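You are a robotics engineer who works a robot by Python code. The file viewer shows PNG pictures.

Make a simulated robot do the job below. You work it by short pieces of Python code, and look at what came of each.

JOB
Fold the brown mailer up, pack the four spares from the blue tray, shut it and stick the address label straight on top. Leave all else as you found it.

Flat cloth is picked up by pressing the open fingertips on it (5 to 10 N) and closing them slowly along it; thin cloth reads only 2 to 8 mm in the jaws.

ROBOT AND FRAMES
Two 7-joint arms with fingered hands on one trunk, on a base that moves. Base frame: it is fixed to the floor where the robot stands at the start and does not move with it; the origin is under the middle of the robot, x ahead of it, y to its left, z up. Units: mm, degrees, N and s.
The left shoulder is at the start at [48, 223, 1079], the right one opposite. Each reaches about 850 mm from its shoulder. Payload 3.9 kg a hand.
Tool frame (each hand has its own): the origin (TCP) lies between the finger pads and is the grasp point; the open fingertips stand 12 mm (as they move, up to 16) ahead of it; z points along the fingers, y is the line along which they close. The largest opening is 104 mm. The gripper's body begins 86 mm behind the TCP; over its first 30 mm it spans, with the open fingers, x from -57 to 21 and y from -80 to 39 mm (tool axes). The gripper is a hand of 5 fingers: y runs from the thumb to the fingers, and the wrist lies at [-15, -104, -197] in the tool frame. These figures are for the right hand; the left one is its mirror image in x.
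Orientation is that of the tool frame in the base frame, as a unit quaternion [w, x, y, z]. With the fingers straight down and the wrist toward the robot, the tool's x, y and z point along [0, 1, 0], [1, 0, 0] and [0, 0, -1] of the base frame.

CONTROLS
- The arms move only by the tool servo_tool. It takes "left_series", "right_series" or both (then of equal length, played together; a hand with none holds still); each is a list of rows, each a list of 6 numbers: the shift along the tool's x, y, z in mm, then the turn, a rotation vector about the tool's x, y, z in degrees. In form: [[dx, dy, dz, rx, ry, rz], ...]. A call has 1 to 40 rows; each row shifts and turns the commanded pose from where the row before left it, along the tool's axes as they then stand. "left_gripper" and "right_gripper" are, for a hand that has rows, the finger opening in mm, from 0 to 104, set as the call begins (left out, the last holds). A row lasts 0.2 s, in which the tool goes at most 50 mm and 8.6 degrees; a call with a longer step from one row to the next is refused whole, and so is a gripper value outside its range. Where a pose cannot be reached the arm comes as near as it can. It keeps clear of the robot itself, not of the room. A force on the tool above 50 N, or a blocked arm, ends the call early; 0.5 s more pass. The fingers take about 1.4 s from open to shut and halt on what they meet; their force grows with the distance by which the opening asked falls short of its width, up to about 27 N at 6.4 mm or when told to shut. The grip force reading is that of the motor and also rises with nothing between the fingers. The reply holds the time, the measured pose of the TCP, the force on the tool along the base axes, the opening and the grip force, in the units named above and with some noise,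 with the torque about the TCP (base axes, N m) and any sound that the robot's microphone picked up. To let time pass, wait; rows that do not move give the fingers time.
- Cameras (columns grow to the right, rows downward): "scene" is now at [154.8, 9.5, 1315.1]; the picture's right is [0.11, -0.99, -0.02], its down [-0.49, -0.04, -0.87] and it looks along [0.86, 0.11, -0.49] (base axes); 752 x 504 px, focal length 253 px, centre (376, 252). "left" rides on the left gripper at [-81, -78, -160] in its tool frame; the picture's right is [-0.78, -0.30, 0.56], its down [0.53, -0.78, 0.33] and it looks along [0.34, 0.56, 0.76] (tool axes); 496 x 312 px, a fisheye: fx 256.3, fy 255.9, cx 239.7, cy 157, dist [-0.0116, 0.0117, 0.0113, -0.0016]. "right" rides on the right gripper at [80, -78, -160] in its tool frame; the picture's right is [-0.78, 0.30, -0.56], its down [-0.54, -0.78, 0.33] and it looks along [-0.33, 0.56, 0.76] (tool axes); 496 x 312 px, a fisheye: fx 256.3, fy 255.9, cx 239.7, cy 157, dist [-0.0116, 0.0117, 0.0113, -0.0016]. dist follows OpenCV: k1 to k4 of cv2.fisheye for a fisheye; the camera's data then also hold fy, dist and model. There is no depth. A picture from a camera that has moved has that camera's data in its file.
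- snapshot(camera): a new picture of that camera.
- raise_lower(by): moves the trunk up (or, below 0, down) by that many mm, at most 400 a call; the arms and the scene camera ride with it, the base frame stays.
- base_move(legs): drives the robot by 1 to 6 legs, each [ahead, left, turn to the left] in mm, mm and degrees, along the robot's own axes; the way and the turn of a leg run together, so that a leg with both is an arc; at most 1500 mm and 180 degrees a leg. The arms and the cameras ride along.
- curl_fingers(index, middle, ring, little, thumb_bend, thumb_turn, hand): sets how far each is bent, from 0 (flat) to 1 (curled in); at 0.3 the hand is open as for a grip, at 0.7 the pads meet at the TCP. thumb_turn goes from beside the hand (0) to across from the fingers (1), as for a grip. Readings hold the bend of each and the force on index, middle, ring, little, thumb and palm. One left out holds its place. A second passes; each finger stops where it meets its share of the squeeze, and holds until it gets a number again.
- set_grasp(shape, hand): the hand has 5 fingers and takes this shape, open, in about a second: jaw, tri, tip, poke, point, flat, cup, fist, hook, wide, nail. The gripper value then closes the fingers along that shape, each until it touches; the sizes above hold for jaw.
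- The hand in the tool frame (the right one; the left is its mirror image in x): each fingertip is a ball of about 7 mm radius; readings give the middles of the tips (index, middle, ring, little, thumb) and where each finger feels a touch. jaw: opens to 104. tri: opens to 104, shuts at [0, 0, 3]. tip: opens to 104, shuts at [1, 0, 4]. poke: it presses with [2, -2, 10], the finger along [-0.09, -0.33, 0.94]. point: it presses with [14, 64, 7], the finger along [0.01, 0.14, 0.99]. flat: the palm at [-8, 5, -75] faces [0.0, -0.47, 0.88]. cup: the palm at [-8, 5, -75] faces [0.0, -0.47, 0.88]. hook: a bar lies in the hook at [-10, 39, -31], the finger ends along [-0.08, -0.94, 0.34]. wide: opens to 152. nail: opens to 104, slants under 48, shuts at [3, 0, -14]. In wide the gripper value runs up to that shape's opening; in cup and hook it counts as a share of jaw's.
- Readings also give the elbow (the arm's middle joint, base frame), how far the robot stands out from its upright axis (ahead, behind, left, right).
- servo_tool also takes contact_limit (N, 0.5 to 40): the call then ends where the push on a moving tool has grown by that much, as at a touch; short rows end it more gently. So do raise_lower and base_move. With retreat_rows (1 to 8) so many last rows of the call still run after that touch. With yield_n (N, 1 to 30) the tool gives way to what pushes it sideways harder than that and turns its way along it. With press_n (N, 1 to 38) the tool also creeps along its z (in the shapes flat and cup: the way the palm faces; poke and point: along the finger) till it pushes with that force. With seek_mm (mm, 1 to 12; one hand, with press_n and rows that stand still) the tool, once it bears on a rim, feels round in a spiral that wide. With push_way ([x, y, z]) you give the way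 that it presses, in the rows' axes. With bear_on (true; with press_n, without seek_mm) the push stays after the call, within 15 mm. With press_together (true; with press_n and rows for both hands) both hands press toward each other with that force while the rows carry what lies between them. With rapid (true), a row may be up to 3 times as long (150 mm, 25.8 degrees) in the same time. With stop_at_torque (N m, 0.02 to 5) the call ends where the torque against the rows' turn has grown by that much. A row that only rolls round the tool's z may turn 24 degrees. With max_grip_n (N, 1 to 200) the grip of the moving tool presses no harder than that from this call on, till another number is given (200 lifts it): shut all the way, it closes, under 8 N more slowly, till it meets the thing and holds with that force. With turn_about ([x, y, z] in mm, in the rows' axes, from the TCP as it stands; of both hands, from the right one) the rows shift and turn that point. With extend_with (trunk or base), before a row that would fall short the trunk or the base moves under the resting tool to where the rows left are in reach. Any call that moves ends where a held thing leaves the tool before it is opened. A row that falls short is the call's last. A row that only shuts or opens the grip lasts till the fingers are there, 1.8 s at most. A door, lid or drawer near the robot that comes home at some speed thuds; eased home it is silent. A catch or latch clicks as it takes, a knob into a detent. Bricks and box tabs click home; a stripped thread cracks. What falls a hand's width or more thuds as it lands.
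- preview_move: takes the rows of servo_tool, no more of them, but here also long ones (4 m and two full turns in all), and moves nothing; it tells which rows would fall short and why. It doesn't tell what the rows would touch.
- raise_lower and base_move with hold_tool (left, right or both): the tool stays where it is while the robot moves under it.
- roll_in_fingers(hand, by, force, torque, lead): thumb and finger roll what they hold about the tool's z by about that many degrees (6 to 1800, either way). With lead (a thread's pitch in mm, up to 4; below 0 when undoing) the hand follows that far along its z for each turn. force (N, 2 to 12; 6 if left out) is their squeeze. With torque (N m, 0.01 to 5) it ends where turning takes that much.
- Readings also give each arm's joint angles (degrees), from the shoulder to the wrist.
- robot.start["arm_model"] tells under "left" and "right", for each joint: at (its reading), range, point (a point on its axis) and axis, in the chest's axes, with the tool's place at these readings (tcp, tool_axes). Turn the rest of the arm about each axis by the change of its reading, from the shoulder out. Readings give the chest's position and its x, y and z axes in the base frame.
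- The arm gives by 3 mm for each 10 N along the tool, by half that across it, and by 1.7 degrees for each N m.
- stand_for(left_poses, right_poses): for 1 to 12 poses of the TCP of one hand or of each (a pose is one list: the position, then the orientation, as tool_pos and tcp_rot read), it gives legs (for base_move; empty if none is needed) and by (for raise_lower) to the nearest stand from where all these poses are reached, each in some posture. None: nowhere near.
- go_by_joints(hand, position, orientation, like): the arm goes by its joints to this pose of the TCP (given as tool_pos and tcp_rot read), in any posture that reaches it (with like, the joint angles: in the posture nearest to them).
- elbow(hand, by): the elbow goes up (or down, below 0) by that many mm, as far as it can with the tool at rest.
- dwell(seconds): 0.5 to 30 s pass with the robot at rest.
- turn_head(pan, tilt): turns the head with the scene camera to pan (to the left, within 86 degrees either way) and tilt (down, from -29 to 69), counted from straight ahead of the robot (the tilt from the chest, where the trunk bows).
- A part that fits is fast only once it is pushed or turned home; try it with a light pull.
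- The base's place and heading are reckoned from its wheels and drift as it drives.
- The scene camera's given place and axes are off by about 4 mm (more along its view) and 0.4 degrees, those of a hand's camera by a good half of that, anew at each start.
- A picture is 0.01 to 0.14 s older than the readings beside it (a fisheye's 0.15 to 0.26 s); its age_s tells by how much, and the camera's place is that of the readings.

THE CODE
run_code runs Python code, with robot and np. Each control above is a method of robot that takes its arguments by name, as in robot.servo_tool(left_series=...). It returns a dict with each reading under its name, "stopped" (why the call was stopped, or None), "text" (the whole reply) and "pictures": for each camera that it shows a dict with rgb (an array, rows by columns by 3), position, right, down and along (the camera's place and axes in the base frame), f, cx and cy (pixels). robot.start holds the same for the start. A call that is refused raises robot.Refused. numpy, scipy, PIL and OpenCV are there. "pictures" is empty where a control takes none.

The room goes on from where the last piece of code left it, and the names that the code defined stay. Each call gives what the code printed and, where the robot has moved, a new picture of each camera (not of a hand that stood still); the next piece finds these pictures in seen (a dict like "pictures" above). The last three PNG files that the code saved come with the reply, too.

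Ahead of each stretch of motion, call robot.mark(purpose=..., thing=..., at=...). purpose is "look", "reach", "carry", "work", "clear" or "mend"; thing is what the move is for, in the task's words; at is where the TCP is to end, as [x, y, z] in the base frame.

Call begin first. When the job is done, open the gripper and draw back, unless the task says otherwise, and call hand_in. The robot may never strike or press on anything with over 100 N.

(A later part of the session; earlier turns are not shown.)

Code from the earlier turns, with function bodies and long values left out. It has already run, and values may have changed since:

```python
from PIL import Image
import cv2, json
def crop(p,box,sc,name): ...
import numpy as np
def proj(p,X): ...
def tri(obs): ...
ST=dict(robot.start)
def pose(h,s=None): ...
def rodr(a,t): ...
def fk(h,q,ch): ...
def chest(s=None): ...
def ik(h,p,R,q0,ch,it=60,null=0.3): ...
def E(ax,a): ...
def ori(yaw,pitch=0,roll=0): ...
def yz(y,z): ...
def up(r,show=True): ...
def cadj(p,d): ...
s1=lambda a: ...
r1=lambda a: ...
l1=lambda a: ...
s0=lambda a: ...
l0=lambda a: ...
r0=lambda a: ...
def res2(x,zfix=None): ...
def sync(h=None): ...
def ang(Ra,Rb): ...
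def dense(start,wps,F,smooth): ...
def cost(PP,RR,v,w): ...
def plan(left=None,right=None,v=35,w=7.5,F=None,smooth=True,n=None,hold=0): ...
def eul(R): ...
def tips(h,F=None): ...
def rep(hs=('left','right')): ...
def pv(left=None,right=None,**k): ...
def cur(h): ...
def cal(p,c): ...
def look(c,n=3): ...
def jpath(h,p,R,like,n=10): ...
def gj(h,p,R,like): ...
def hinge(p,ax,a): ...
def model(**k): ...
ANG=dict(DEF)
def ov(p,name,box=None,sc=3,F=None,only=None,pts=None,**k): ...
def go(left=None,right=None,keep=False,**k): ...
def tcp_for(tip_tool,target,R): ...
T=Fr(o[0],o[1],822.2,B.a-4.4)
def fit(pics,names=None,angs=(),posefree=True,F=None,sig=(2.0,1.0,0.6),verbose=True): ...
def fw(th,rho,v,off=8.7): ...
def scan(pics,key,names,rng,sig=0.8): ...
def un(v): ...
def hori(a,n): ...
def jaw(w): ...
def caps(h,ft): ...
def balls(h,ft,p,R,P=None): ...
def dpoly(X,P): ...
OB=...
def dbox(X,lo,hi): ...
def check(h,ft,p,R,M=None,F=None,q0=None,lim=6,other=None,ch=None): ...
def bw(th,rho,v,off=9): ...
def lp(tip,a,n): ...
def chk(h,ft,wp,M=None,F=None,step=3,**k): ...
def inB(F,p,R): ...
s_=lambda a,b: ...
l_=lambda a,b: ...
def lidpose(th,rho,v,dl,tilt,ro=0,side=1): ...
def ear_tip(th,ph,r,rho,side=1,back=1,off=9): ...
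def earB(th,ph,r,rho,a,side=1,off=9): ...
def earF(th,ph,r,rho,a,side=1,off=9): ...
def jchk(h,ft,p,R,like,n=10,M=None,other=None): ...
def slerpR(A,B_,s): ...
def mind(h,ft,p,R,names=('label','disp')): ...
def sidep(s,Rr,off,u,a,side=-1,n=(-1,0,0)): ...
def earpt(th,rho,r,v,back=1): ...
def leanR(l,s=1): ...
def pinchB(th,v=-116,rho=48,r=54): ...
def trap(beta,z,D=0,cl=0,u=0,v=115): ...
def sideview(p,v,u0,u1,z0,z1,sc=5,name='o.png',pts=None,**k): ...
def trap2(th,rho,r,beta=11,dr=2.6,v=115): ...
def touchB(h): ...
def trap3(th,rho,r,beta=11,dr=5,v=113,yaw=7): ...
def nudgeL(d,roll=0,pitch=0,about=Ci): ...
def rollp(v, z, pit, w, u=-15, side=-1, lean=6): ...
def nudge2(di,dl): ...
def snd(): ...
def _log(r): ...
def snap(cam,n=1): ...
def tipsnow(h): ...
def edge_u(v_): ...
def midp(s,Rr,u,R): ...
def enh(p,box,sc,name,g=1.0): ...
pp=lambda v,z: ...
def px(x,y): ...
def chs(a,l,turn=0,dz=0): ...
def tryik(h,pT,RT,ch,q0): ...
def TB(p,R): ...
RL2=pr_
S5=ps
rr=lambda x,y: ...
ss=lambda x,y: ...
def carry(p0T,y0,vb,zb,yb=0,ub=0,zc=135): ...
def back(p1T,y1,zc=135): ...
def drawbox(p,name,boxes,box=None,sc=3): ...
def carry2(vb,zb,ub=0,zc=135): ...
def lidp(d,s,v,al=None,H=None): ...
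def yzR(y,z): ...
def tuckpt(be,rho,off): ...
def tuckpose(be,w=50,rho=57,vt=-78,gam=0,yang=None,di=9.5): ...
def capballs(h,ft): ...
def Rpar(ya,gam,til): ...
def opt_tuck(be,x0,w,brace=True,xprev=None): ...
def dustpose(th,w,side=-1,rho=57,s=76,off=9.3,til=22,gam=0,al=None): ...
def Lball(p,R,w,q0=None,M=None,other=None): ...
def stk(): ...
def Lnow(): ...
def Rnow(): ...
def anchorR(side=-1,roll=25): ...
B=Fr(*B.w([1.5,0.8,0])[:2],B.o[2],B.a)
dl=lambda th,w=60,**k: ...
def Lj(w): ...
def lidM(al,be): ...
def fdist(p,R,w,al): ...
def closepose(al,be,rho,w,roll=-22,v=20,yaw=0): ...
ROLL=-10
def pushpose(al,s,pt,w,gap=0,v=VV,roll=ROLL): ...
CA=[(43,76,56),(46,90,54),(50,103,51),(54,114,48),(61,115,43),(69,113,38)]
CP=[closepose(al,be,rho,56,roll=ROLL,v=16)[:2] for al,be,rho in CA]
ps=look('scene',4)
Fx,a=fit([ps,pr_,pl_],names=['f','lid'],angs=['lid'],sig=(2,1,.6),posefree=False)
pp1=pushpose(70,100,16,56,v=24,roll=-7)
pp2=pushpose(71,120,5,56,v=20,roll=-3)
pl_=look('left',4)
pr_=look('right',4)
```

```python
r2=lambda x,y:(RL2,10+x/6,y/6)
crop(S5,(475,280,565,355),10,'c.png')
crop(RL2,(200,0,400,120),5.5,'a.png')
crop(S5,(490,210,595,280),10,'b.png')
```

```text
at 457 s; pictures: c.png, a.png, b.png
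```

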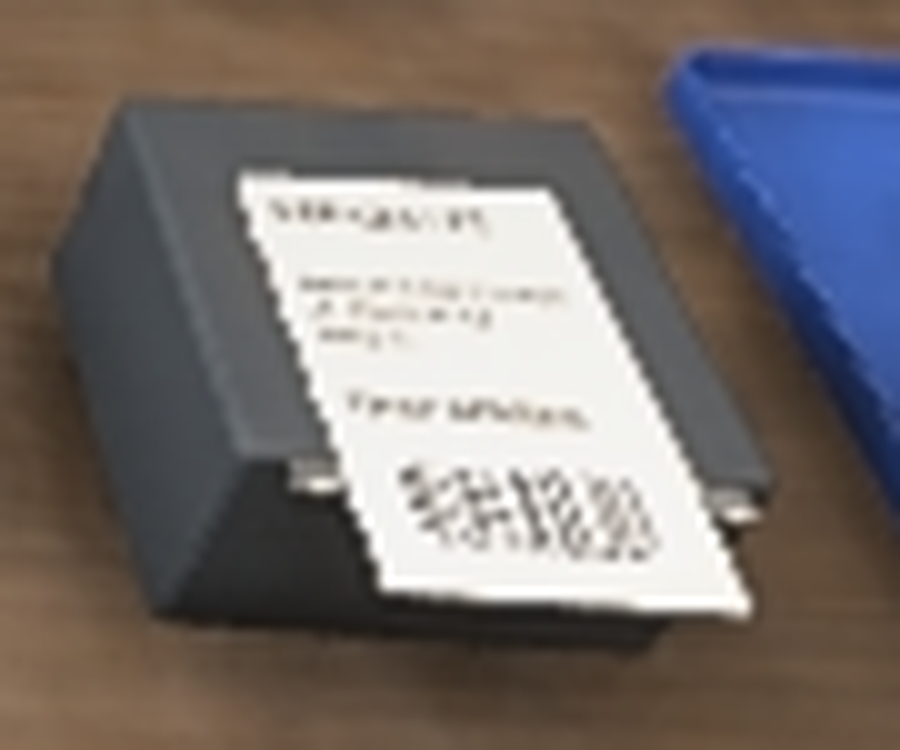

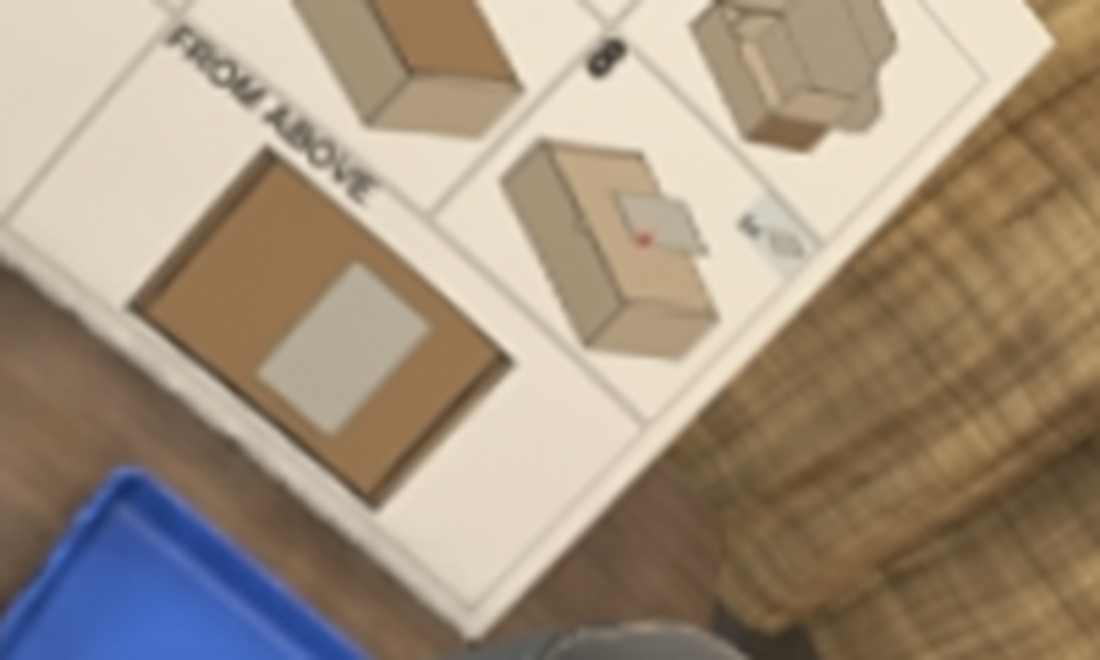

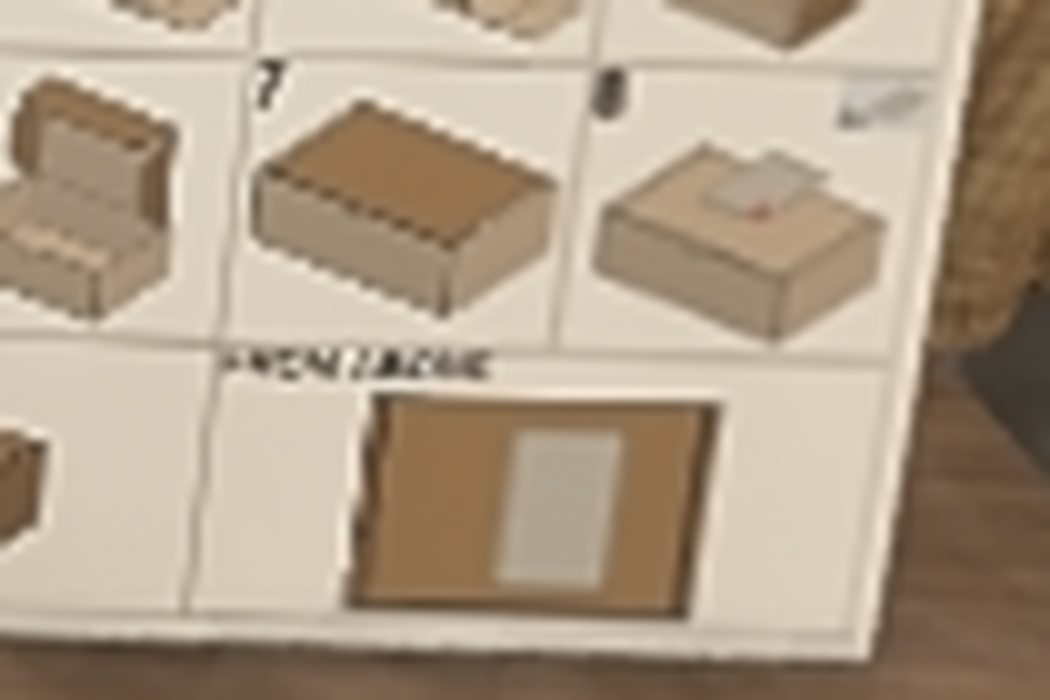

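```python
Hm=cv2.getPerspectiveTransform(np.float32([(268,147),(514,362),(376,510),(128,305)]),np.float32([(78.5,118.5),(78.5,-118.5),(-78.5,-118.5),(-78.5,118.5)]))
Lc=cv2.perspectiveTransform(np.float32([[(355,260),(433,325),(331,439),(256,372)]]),Hm)[0];print(np.round(Lc),Lc.mean(0))
s5=lambda x,y:(S5,475+x/10,280+y/10)
LAB={}
for n,o in {'FL':[r2(52,466),s5(382,592)],'FR':[r2(368,747),s5(753,616)],'BR':[r2(804,332),s5(549,188)],'BL':[r2(522,120),s5(236,174)],'barL':[r2(120,345),s5(292,488)],'barR':[r2(530,685),s5(762,517)],'dFR':[r2(597,668),s5(772,475)],'dFL':[r2(135,292),s5(240,447)],'dBot':[r2(555,853),s5(650,652)]}.items():
    X,e=tri(o);LAB[n]=T.l(X);print(n,T.l(X),np.round(e,1))
```

```text
[[ 58.  19.]
 [ 59. -55.]
 [-58. -57.]
 [-56.  18.]] [  0.8 -18.7]
FL [  91.5 -357.2   71.5] [0.2 0.2]
FR [  90.7 -434.6   71.9] [0.4 0.4]
BR [ 206.7 -435.1   73.7] [0.3 0.3]
BL [ 205.7 -358.4   74.4] [0. 0.]
barL [ 116.1 -345.9   71.3] [0.7 0.7]
barR [ 115.7 -447.3   72. ] [0.4 0.4]
dFR [ 125.6 -453.7   72.8] [1. 1.]
dFL [ 126.2 -337.6   70.7] [1. 1.]
dBot [ 123.8 -454.8    1.7] [0.3 0.3]
at 457 s; pictures: none, as the robot has not moved
```

```python
OB['disp']=([124,-457,-2],[236,-337,72]);OB['label']=([90,-436,70],[126,-357,73]);OB['bar']=([115,-448,65],[126,-345,72])
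RG=ori(0,78)
sync('right');p,R=cur('right')
preG=TB((62,-395,79),RG)
wR=[(p+[-2,-22,14],R),(np.array([-45,-205,128.]),slerpR(R,preG[1],.25)),(np.array([-115,-300,112.]),slerpR(R,preG[1],.7)),(preG[0]+[-18,12,6],slerpR(R,preG[1],.97)),preG]
print(preG[0])
chk('right',jaw(40),wR+[TB((101,-395,71.5),RG)],step=2,lim=8,other=Lnow(),M=model(**ANG))
wL=[pushpose(76,122,4,56,v=20,roll=-3),pushpose(87,128,2,56,v=18,roll=-2)]
pv(right=wR,left=wL,v=30);
```

```text
[-143.9 -365.9   79. ]
   [ -20 -168  117] q [ 60  55 -68 124  36 -63  84]  []
   [ -48 -211  128] q [ 50  64 -65 136  14 -63  91]  []
   [ -74 -248  124] q [ 35  71 -64 141 -16 -62 101]  []
   [-102 -284  116] q [ 19  76 -64 140 -49 -66 115]  []
   [-134 -319  104] q [  6  76 -65 133 -76 -76 126]  []
   [-162 -353   86] q [ -3  72 -63 120 -95 -88 133]  []
   [-105 -370   72] q [  1  65 -57 110 -94 -81 137]  []
[13, 13] every row is in reach
left fingertips at the last pose, as now bent (base frame): [[642.0, 43.0, 914.0], [638.0, 60.0, 914.0], [635.0, 75.0, 917.0], [633.0, 91.0, 929.0], [567.0, 32.0, 913.0]]
right fingertips at the last pose, as now bent (base frame): [[641.0, -330.0, 929.0], [644.0, -347.0, 930.0], [642.0, -363.0, 932.0], [632.0, -381.0, 936.0], [625.0, -338.0, 856.0]]
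at 457 s; pictures: scene
```

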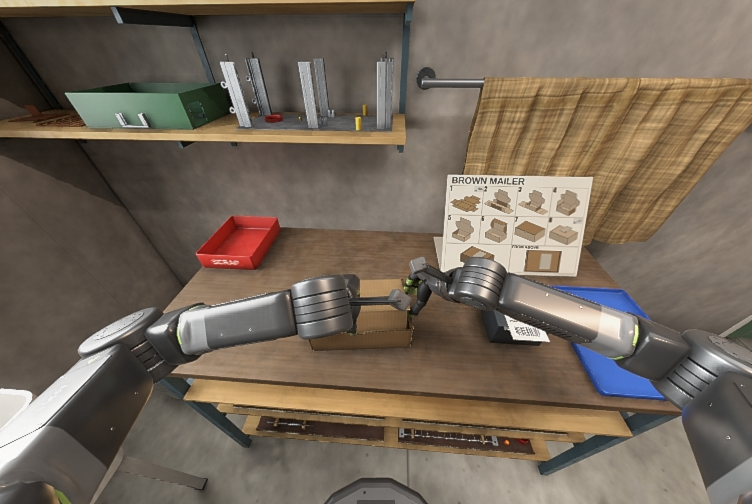

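```python
qs=[1,65,-57,110,-94,-81,137];Mc=dict(ANG);Mc.update(b=90,lid=90,tuck=90)
for p_,R_2 in[TB((90,-395,125),RG),TB((80,-280,135),ori(3,74)),(np.array([-70,-130,135.]),ori(0,70)),(np.array([-50,-18,125.]),ori(0,68)),(np.array([-46,-18,104.]),ori(0,70))]:
    qs,_=check('right',jaw(0),p_,R_2,model(**Mc),q0=qs,lim=8)
robot.mark(purpose="work",thing="lid of the mailer (push it shut)",at=B.w(wL[-1][0]).tolist())
r=go(right=wR[:2],left=[wL[0]],v=18,rg=70,keep=False)
print(touchB('left'),snd())
```

```text
[-116 -369  125] q [ -3  73 -52 121 -91 -81 133]  []
   [-113 -254  135] q [ -1  57 -53 130 -89 -70 110]  []
   [ -70 -130  135] q [  8  33 -56 125 -81 -60  89]  []
   [-50 -18 125] q [ 13  12 -62 112 -83 -61  80]  []
   [-46 -18 104] q [ 13  13 -63 107 -88 -62  87]  []
t 458.6 stopped: None
  ! left_touch: [-, [15.7, 36.8, 12.5], -, -, -]
left tcp [-73.9   9.1 115.7] ypr [-0.1  3.8 -3. ] err [ 0.6 -0.1 -1.4] 0.2 F [0.4 0.1 1.3] w 62.6 ff [0.0, 2.4, 0.0, 0.0, 0.1, 0.0]
   idx [-34.8   2.8 114.7] mid [-36.7  18.9 113. ] thumb [-111.3    8.8  110.3] q [  64   27  -71  126   29 -104   83]
right tcp [ -45.8 -204.9  118.6] ypr [-2.  19.4 18.8] err [-0.8  0.1 -9.4] 0.5 F [-0.1  0.2  0. ] w 69.9 ff [0.1, 0.1, 0.0, 0.0, 0.1, 0.0]
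   idx [  -3.5 -204.6  130.9] mid [  -5.8 -220.2  124.7] thumb [ -85.  -198.4  102.4] q [ 53  63 -68 134  16 -63  90]
[None, [-36.3, 24.2, 104.9], None, None, None] []
at 459 s; pictures: scene, right, left
```

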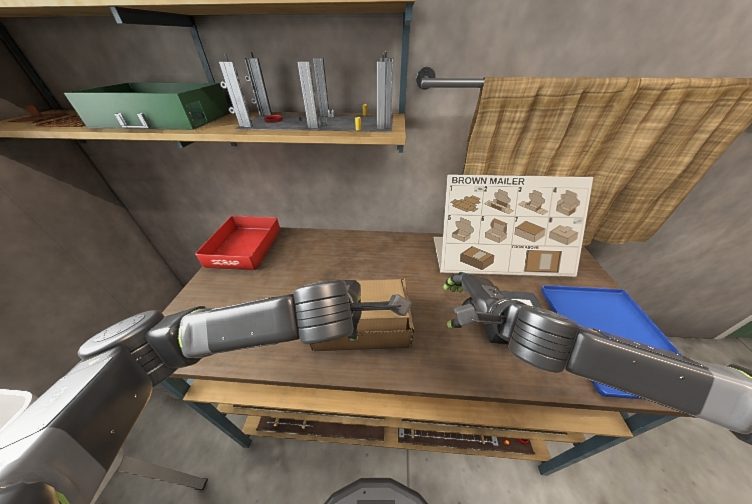

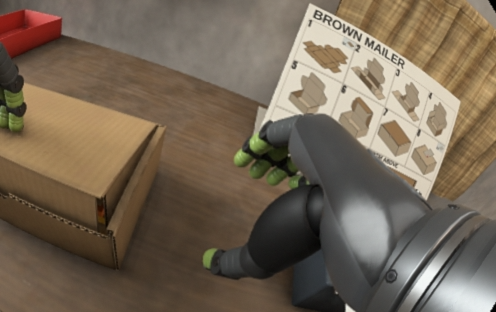

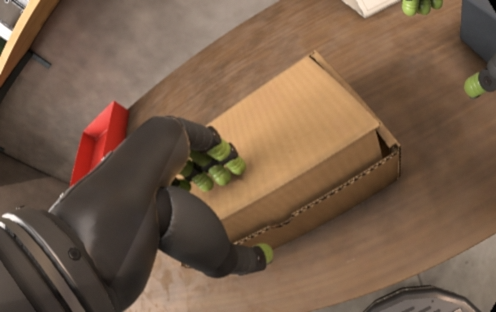

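```python
r=go(left=[pushpose(83,126,3,60,v=18,roll=-2),pushpose(92.5,128,2,60,v=18,roll=-2)],v=3,contact_limit=10)
print(touchB('left'),snd())
pl_=look('left',4);pr_=look('right',4);ANG.update(b=90,lid=90,tuck=90)
crop(pl_,(150,30,430,290),4,'a.png');crop(pr_,(0,60,220,290),4.5,'b.png')
```

```text
t 461.8 stopped: None
  ! left_touch: [-, [15.2, 36.1, 10.9], -, -, -]
left tcp [-88.    6.5  84.1] ypr [-0.3  2.5 -2. ] err [ 0.4 -0.7  0.9] 0.5 F [ 0.2 -0.3  7.8] w 62.0 ff [0.0, 8.4, 0.0, 0.0, 0.1, 0.0]
   idx [-48.9  -0.   82.1] mid [-52.4  17.5  82.8] thumb [-125.5    6.4   79.6] q [  60   26  -74  126   26 -104   84]
[None, [-51.3, 21.1, 74.2], None, None, None] []
at 462 s; pictures: scene, left, a.png, b.png
```

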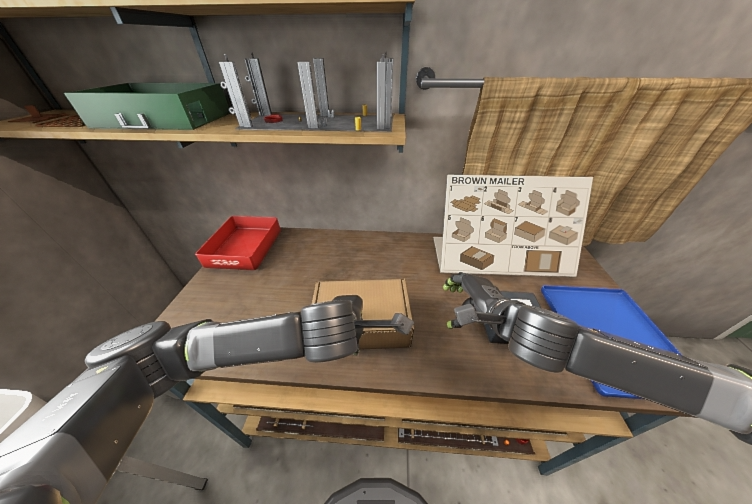

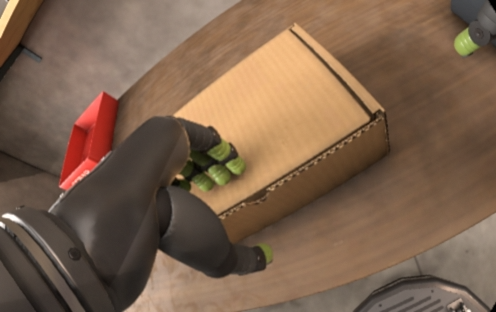

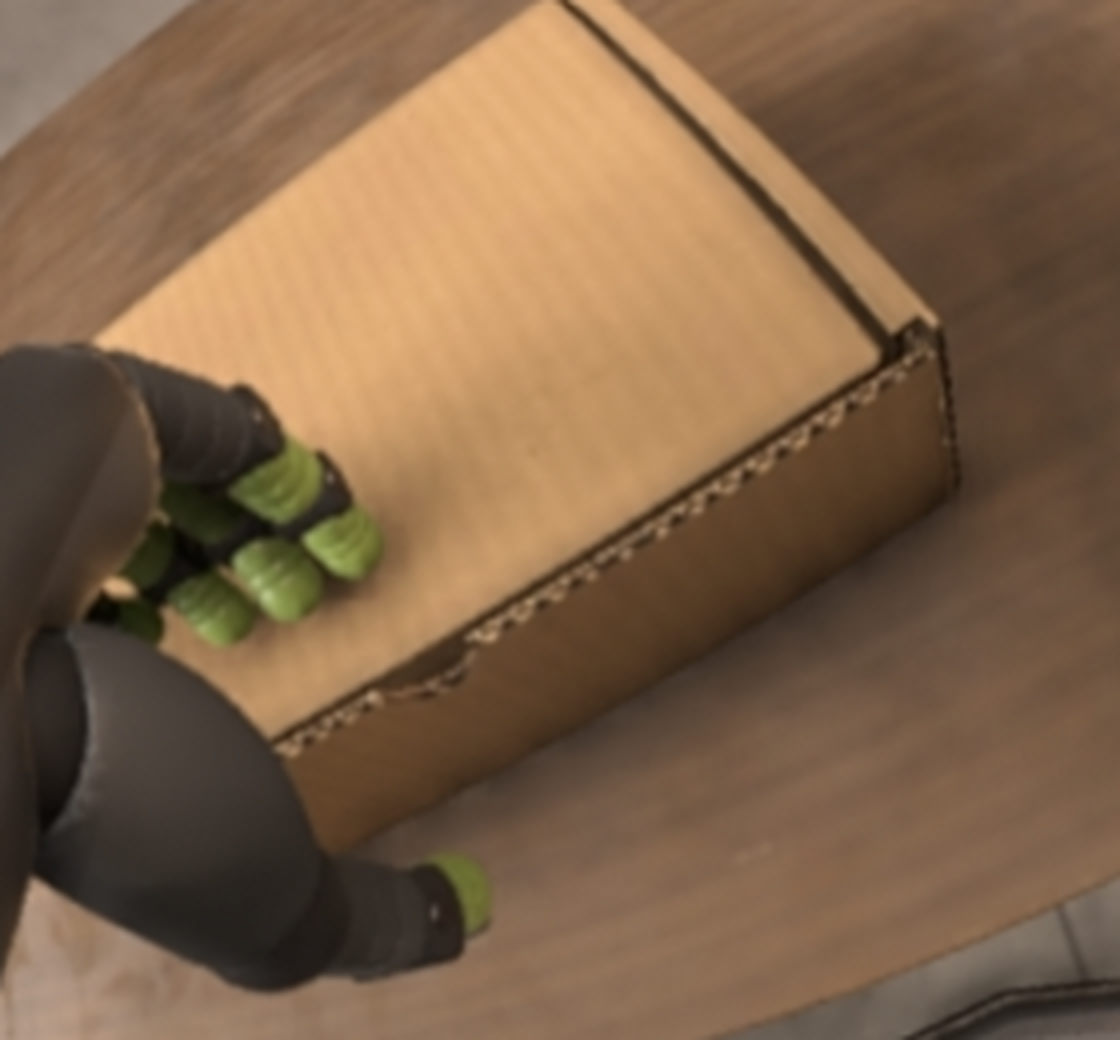

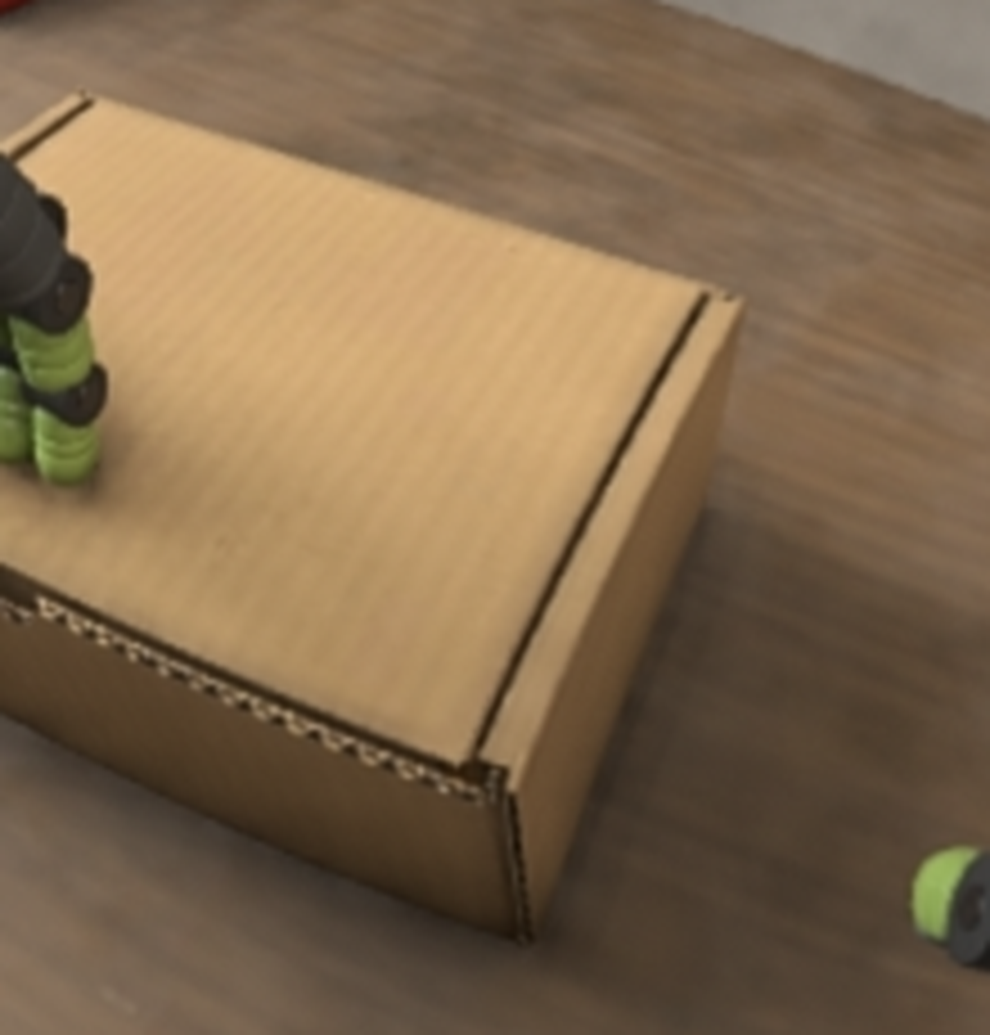

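```python
sync();pL,RL=cur('left');pR,RR_=cur('right')
wL=[(pL+[0,2,28],RL),(np.array([-50,75,135.]),ori(-25,0,-5)),(np.array([-5,150,140.]),ori(-50,0,-5))]
wR=[(np.array([-115,-300,114.]),slerpR(RR_,preG[1],.62)),(preG[0]+[-18,12,8],slerpR(RR_,preG[1],.97)),preG]
robot.mark(purpose="reach",thing="address label on its dispenser",at=T.w([101,-395,72]).tolist())
r=go(left=wL,right=wR,v=24,w=6.5,rg=40,lg=30,hold=1)
ps=look('scene',6);pl_=look('left',4);pr_=look('right',4)
crop(ps,(285,250,435,365),7,'a.png');crop(pl_,(200,60,496,312),3.6,'b.png');Image.fromarray(pr_['rgb']).resize((992,624),Image.LANCZOS).save('c.png')
print(T.l(pose('right')[0]),eul(T.R.T@pose('right')[1]))
```

```text
t 464.6 stopped: None
left tcp [ -7.6 150.6 138.3] ypr [-49.8  -0.4  -5.7] err [-2.6  0.6 -1.7] 0.8 F [-0.4 -0.5 -0.6] w 27.5 ff [0.0, 0.1, 0.0, 0.0, 0.1, 0.0]
   idx [  1.6 129.6 134.8] mid [ 14.2 140.5 132.6] thumb [-22.9 167.8 135.4] q [ 64  54 -56 105  84 -67  -2]
right tcp [-144.6 -365.7   77.9] ypr [-6.3 78.1  0.2] err [-0.7  0.3 -1.1] 0.2 F [-0.2  0.   0.1] w 40.6 ff [0.0, 0.1, 0.0, 0.0, 0.0, 0.0]
   idx [-135.  -360.7  103.3] mid [-136.5 -378.5  103.7] thumb [-148.  -365.7   49.1] q [ 15  71 -81 114 -92 -94 135]
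[  61.3 -394.8   77.9] [-0.1 78.1  0.2]
at 465 s; pictures: scene, right, left, a.png, b.png, c.png
```

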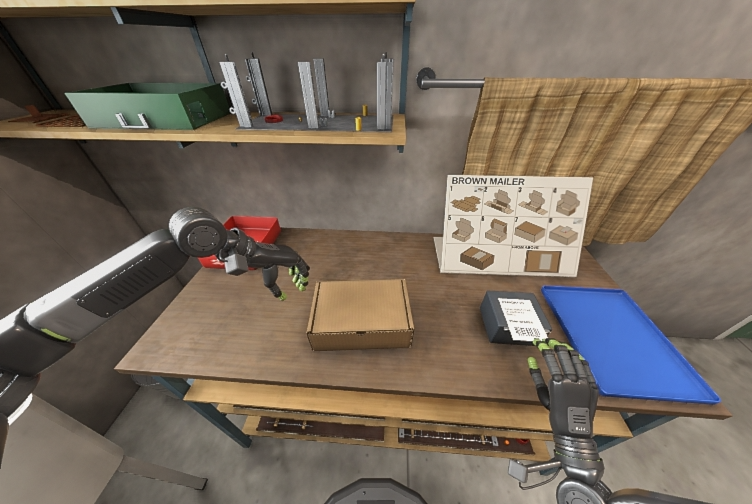

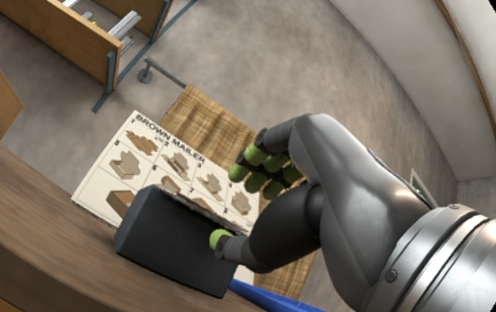

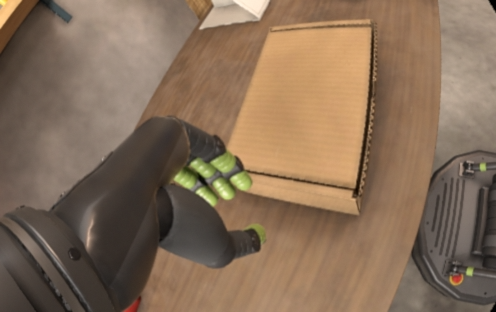

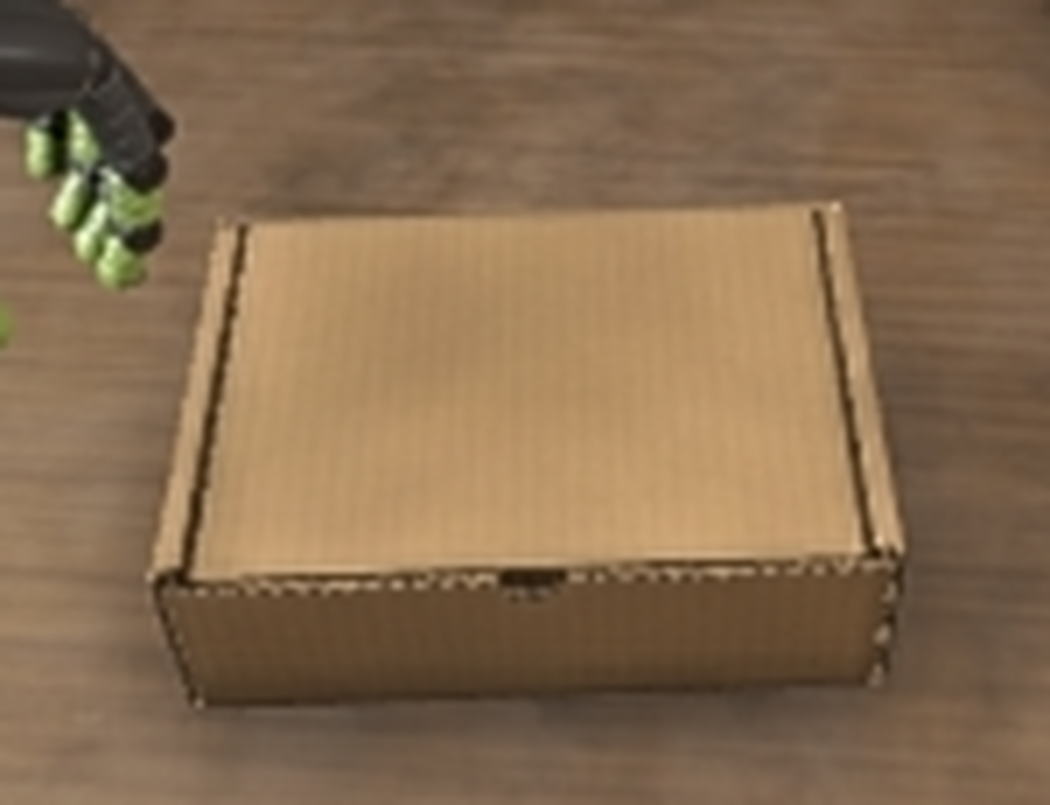

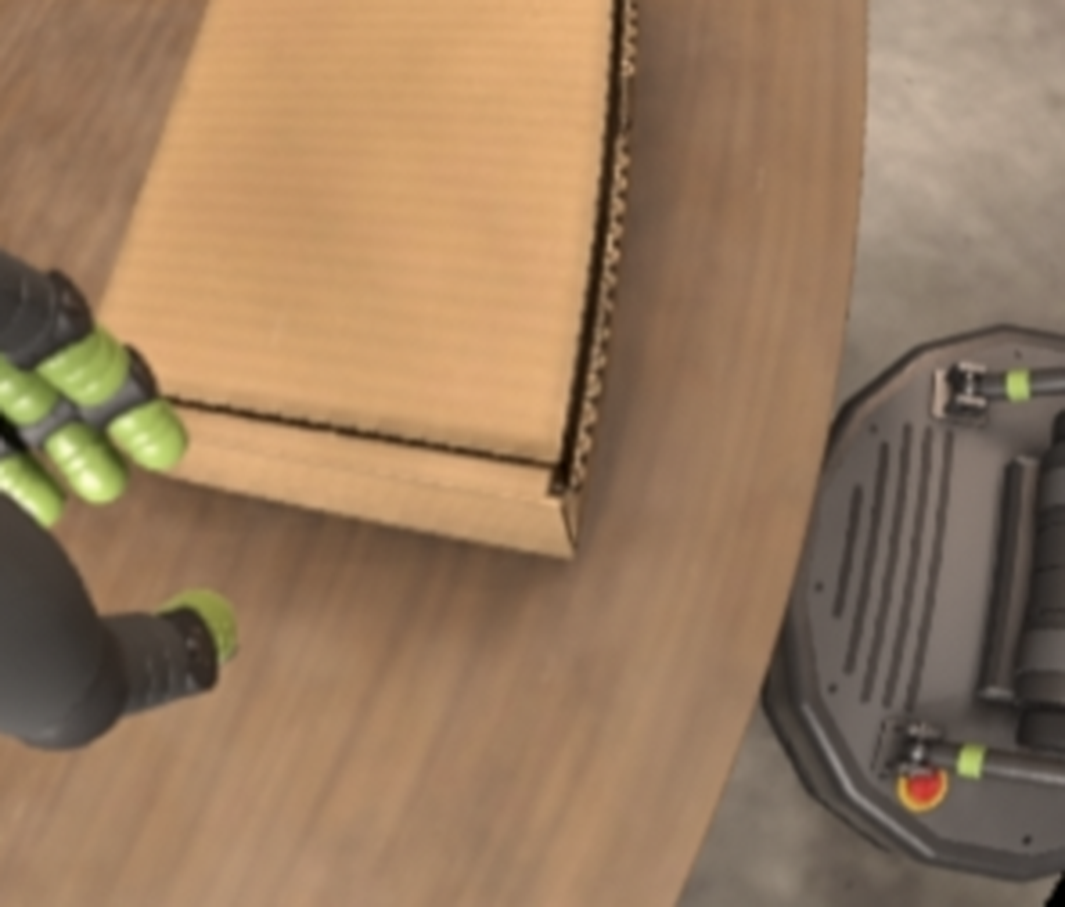

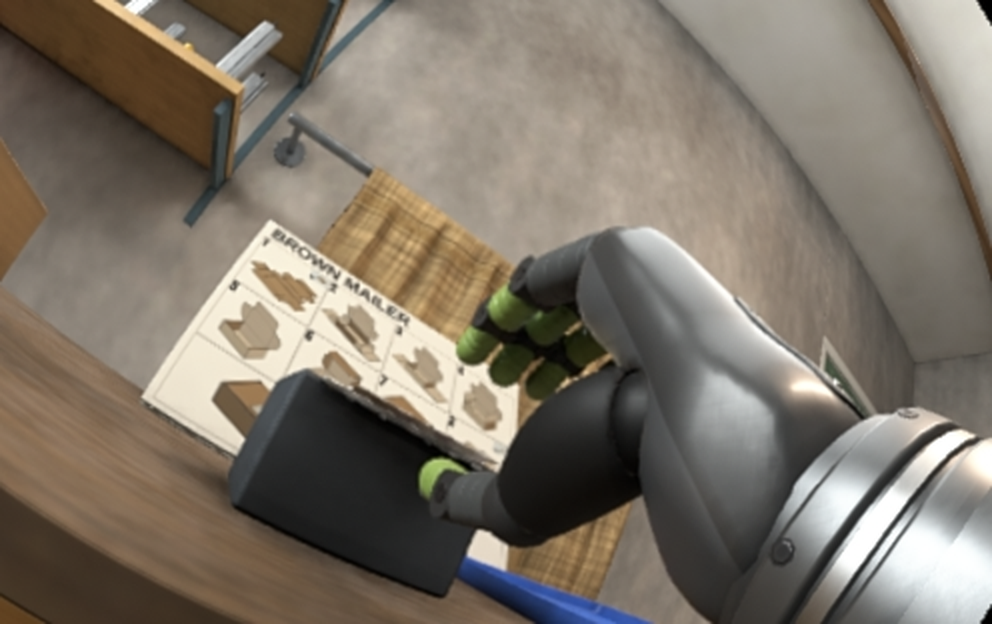

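```python
def drawpts(p,name,polys,box,sc):
    im=np.array(Image.fromarray(p['rgb']).crop(box).resize((int((box[2]-box[0])*sc),int((box[3]-box[1])*sc)),Image.LANCZOS))
    for P,c in polys:
        P=np.array(P);Q=np.vstack([np.linspace(P[i],P[(i+1)%len(P)],12) for i in range(len(P))]);uv=(proj(p,Q)-box[:2])*sc
        cv2.polylines(im,[np.round((uv-.5)*8).astype(np.int32)],True,c,1,cv2.LINE_AA,3)
    Image.fromarray(im).save(name)
pr_=look('right',8);PG0=pr_
crop(pr_,(135,165,275,265),8,'a.png')
drawpts(pr_,'b.png',[(T.w(np.array([[91,-357.5,72],[91,-434.5,72],[116,-434.5,72],[116,-357.5,72]])),(255,0,255)),(T.w(np.array([[125,-337.6,71],[125,-454,71],[125,-454,-2],[125,-337.6,-2]])),(0,255,255))],(105,165,275,305),6.5)
```

```text
at 465 s; pictures: a.png, b.png
```

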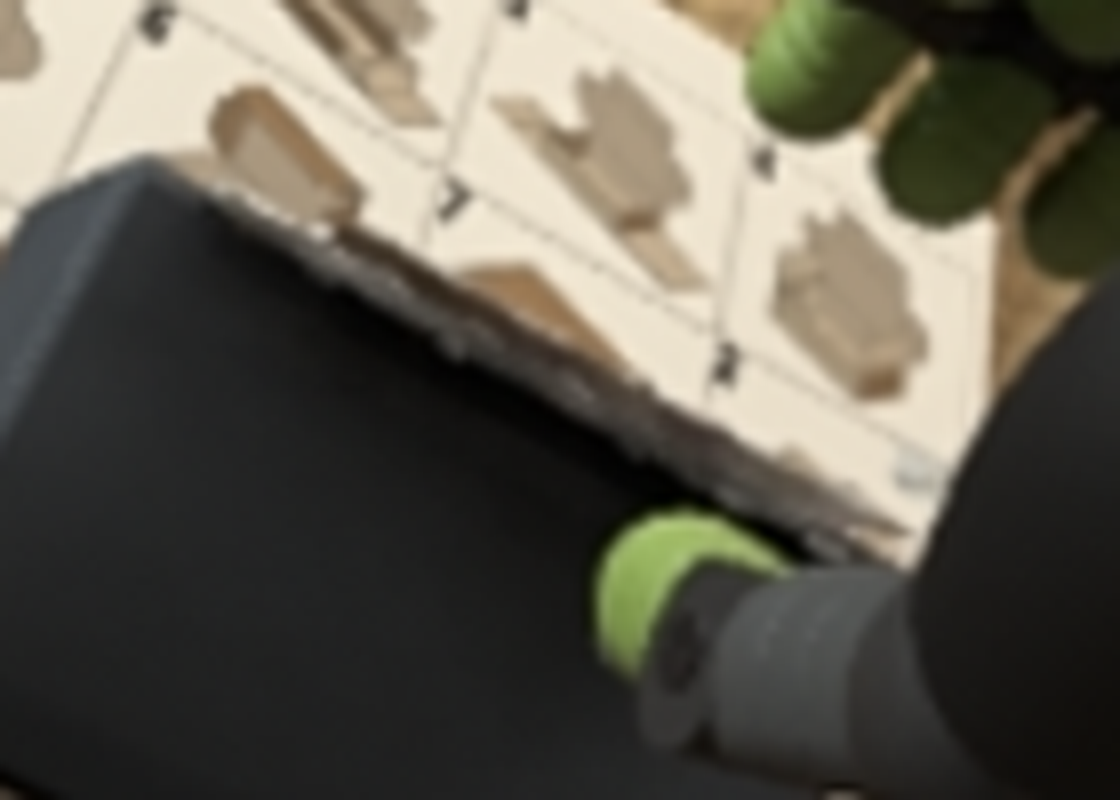

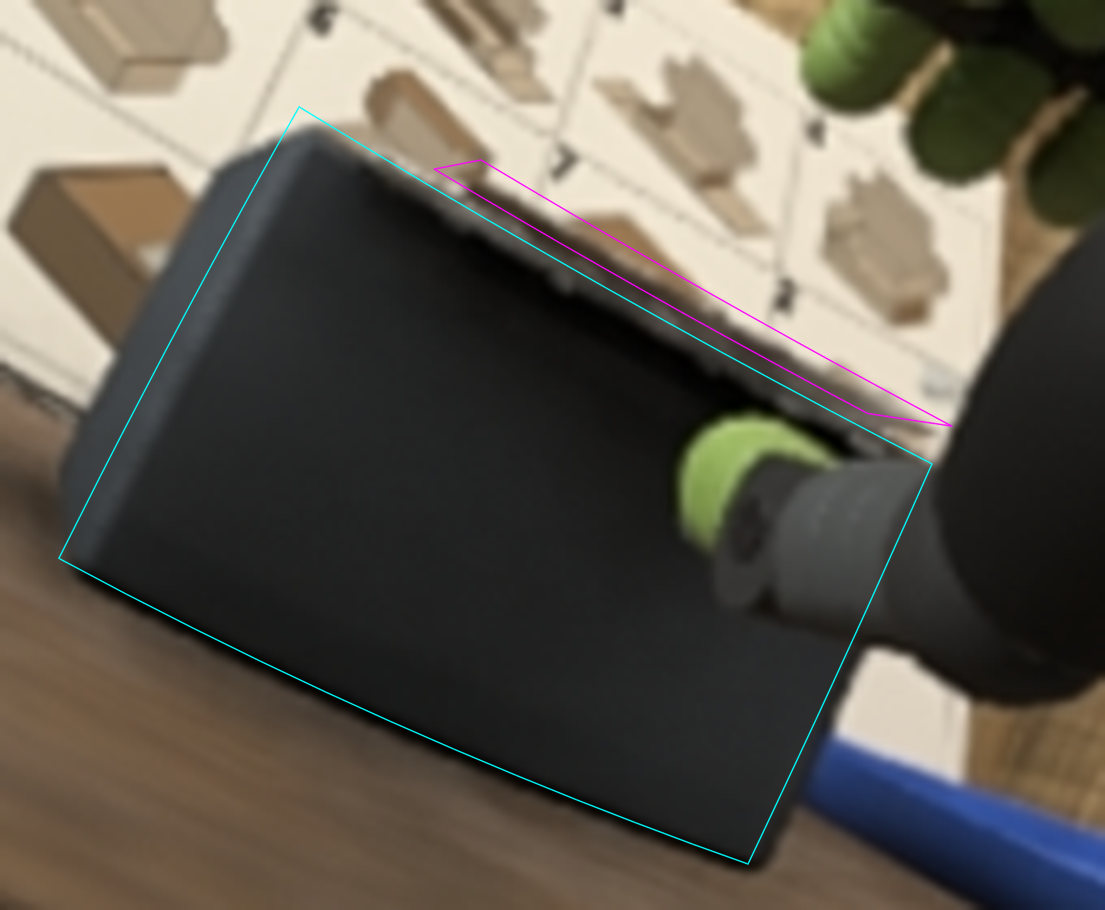

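```python
RG=ori(0,82)
r=go(right=[(np.array([85,-394.5,72.]),RG),(np.array([101,-394.5,70.8]),RG)],F=T,v=8,rg=26,keep=True,contact_limit=4,hold=1)
pT=T.l(pose('right')[0]);print(pT,touchB('right'))
pr_=look('right',3);crop(pr_,(135,140,305,290),6,'a.png')
```

```text
t 467.0 stopped: None
right tcp [-106.  -369.8   69.4] ypr [-6.3 82.2 -0.4] err [-0.9 -0.1 -1.4] 0.4 F [ 0.4 -0.1 -0.5] w 26.1 ff [0.1, 0.1, 0.0, 0.0, 0.0, 0.0]
   idx [ -98.3 -364.1   88.9] mid [-100.6 -381.2   88.4] thumb [-105.8 -369.7   48.6] q [ 18  66 -79 106 -93 -92 138]
[ 100.1 -394.7   69.4] None
at 467 s; pictures: scene, right, a.png
```

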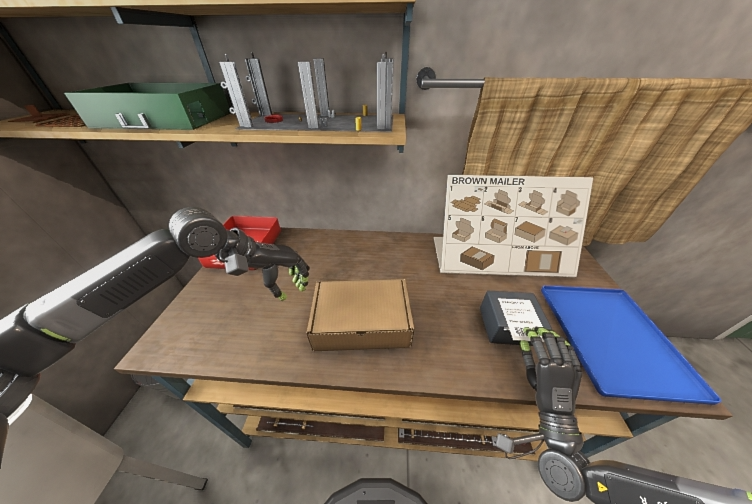

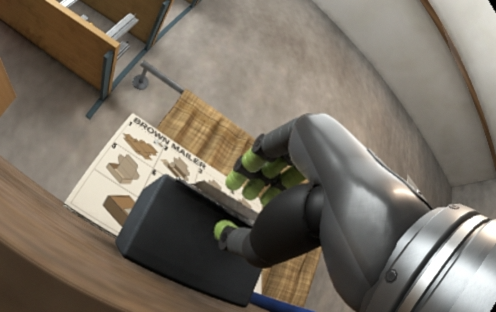

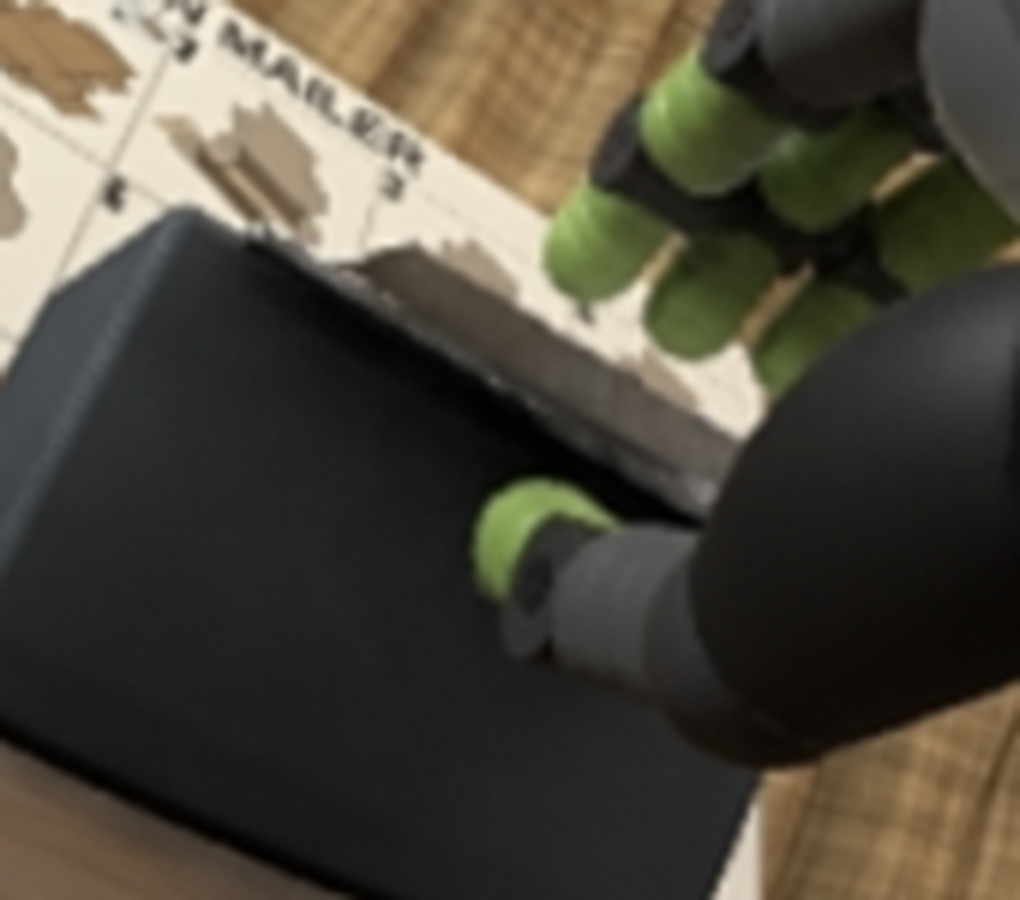

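```python
r=go(right=[(np.array([102,-394.5,72.3]),RG)],F=T,rg=0,keep=True,hold=5,max_grip_n=16)
pT=T.l(pose('right')[0]);print(pT,ST.get('right_touch'))
pr_=look('right',3);crop(pr_,(135,140,305,290),6,'a.png');ps=look('scene',4);crop(ps,(475,280,595,380),8,'b.png')
```

```text
t 468.7 stopped: None
  ! left_mean force: [0.02, -0.05, -0.12]
  ! right_mean force: [0.22, 0.11, 1.9]
  ! right_touch: [[6.5, 1.3, 5.5], [-9.9, 1.1, 4.5], [-27.1, 0.1, 1.8], [-41.4, -2.1, -7.6], [-0.7, -0.8, 1.1]]
right tcp [-105.  -370.4   74.1] ypr [-6.3 82.3 -0.5] err [-1.  -0.6  1.8] 0.6 F [ 1.5 -1.   4.1] w 0.0 ff [8.6, 2.7, 4.2, 0.4, 11.9, 0.0]
   idx [ -99.8 -363.6   79.1] mid [-101.2 -380.6   79.3] thumb [-102.4 -369.6   68.2] q [ 18  66 -79 106 -93 -92 138]
[ 101.1 -395.2   74.1] [[6.5, 1.3, 5.5], [-9.9, 1.1, 4.5], [-27.1, 0.1, 1.8], [-41.4, -2.1, -7.6], [-0.7, -0.8, 1.1]]
at 469 s; pictures: scene, right, a.png, b.png
```

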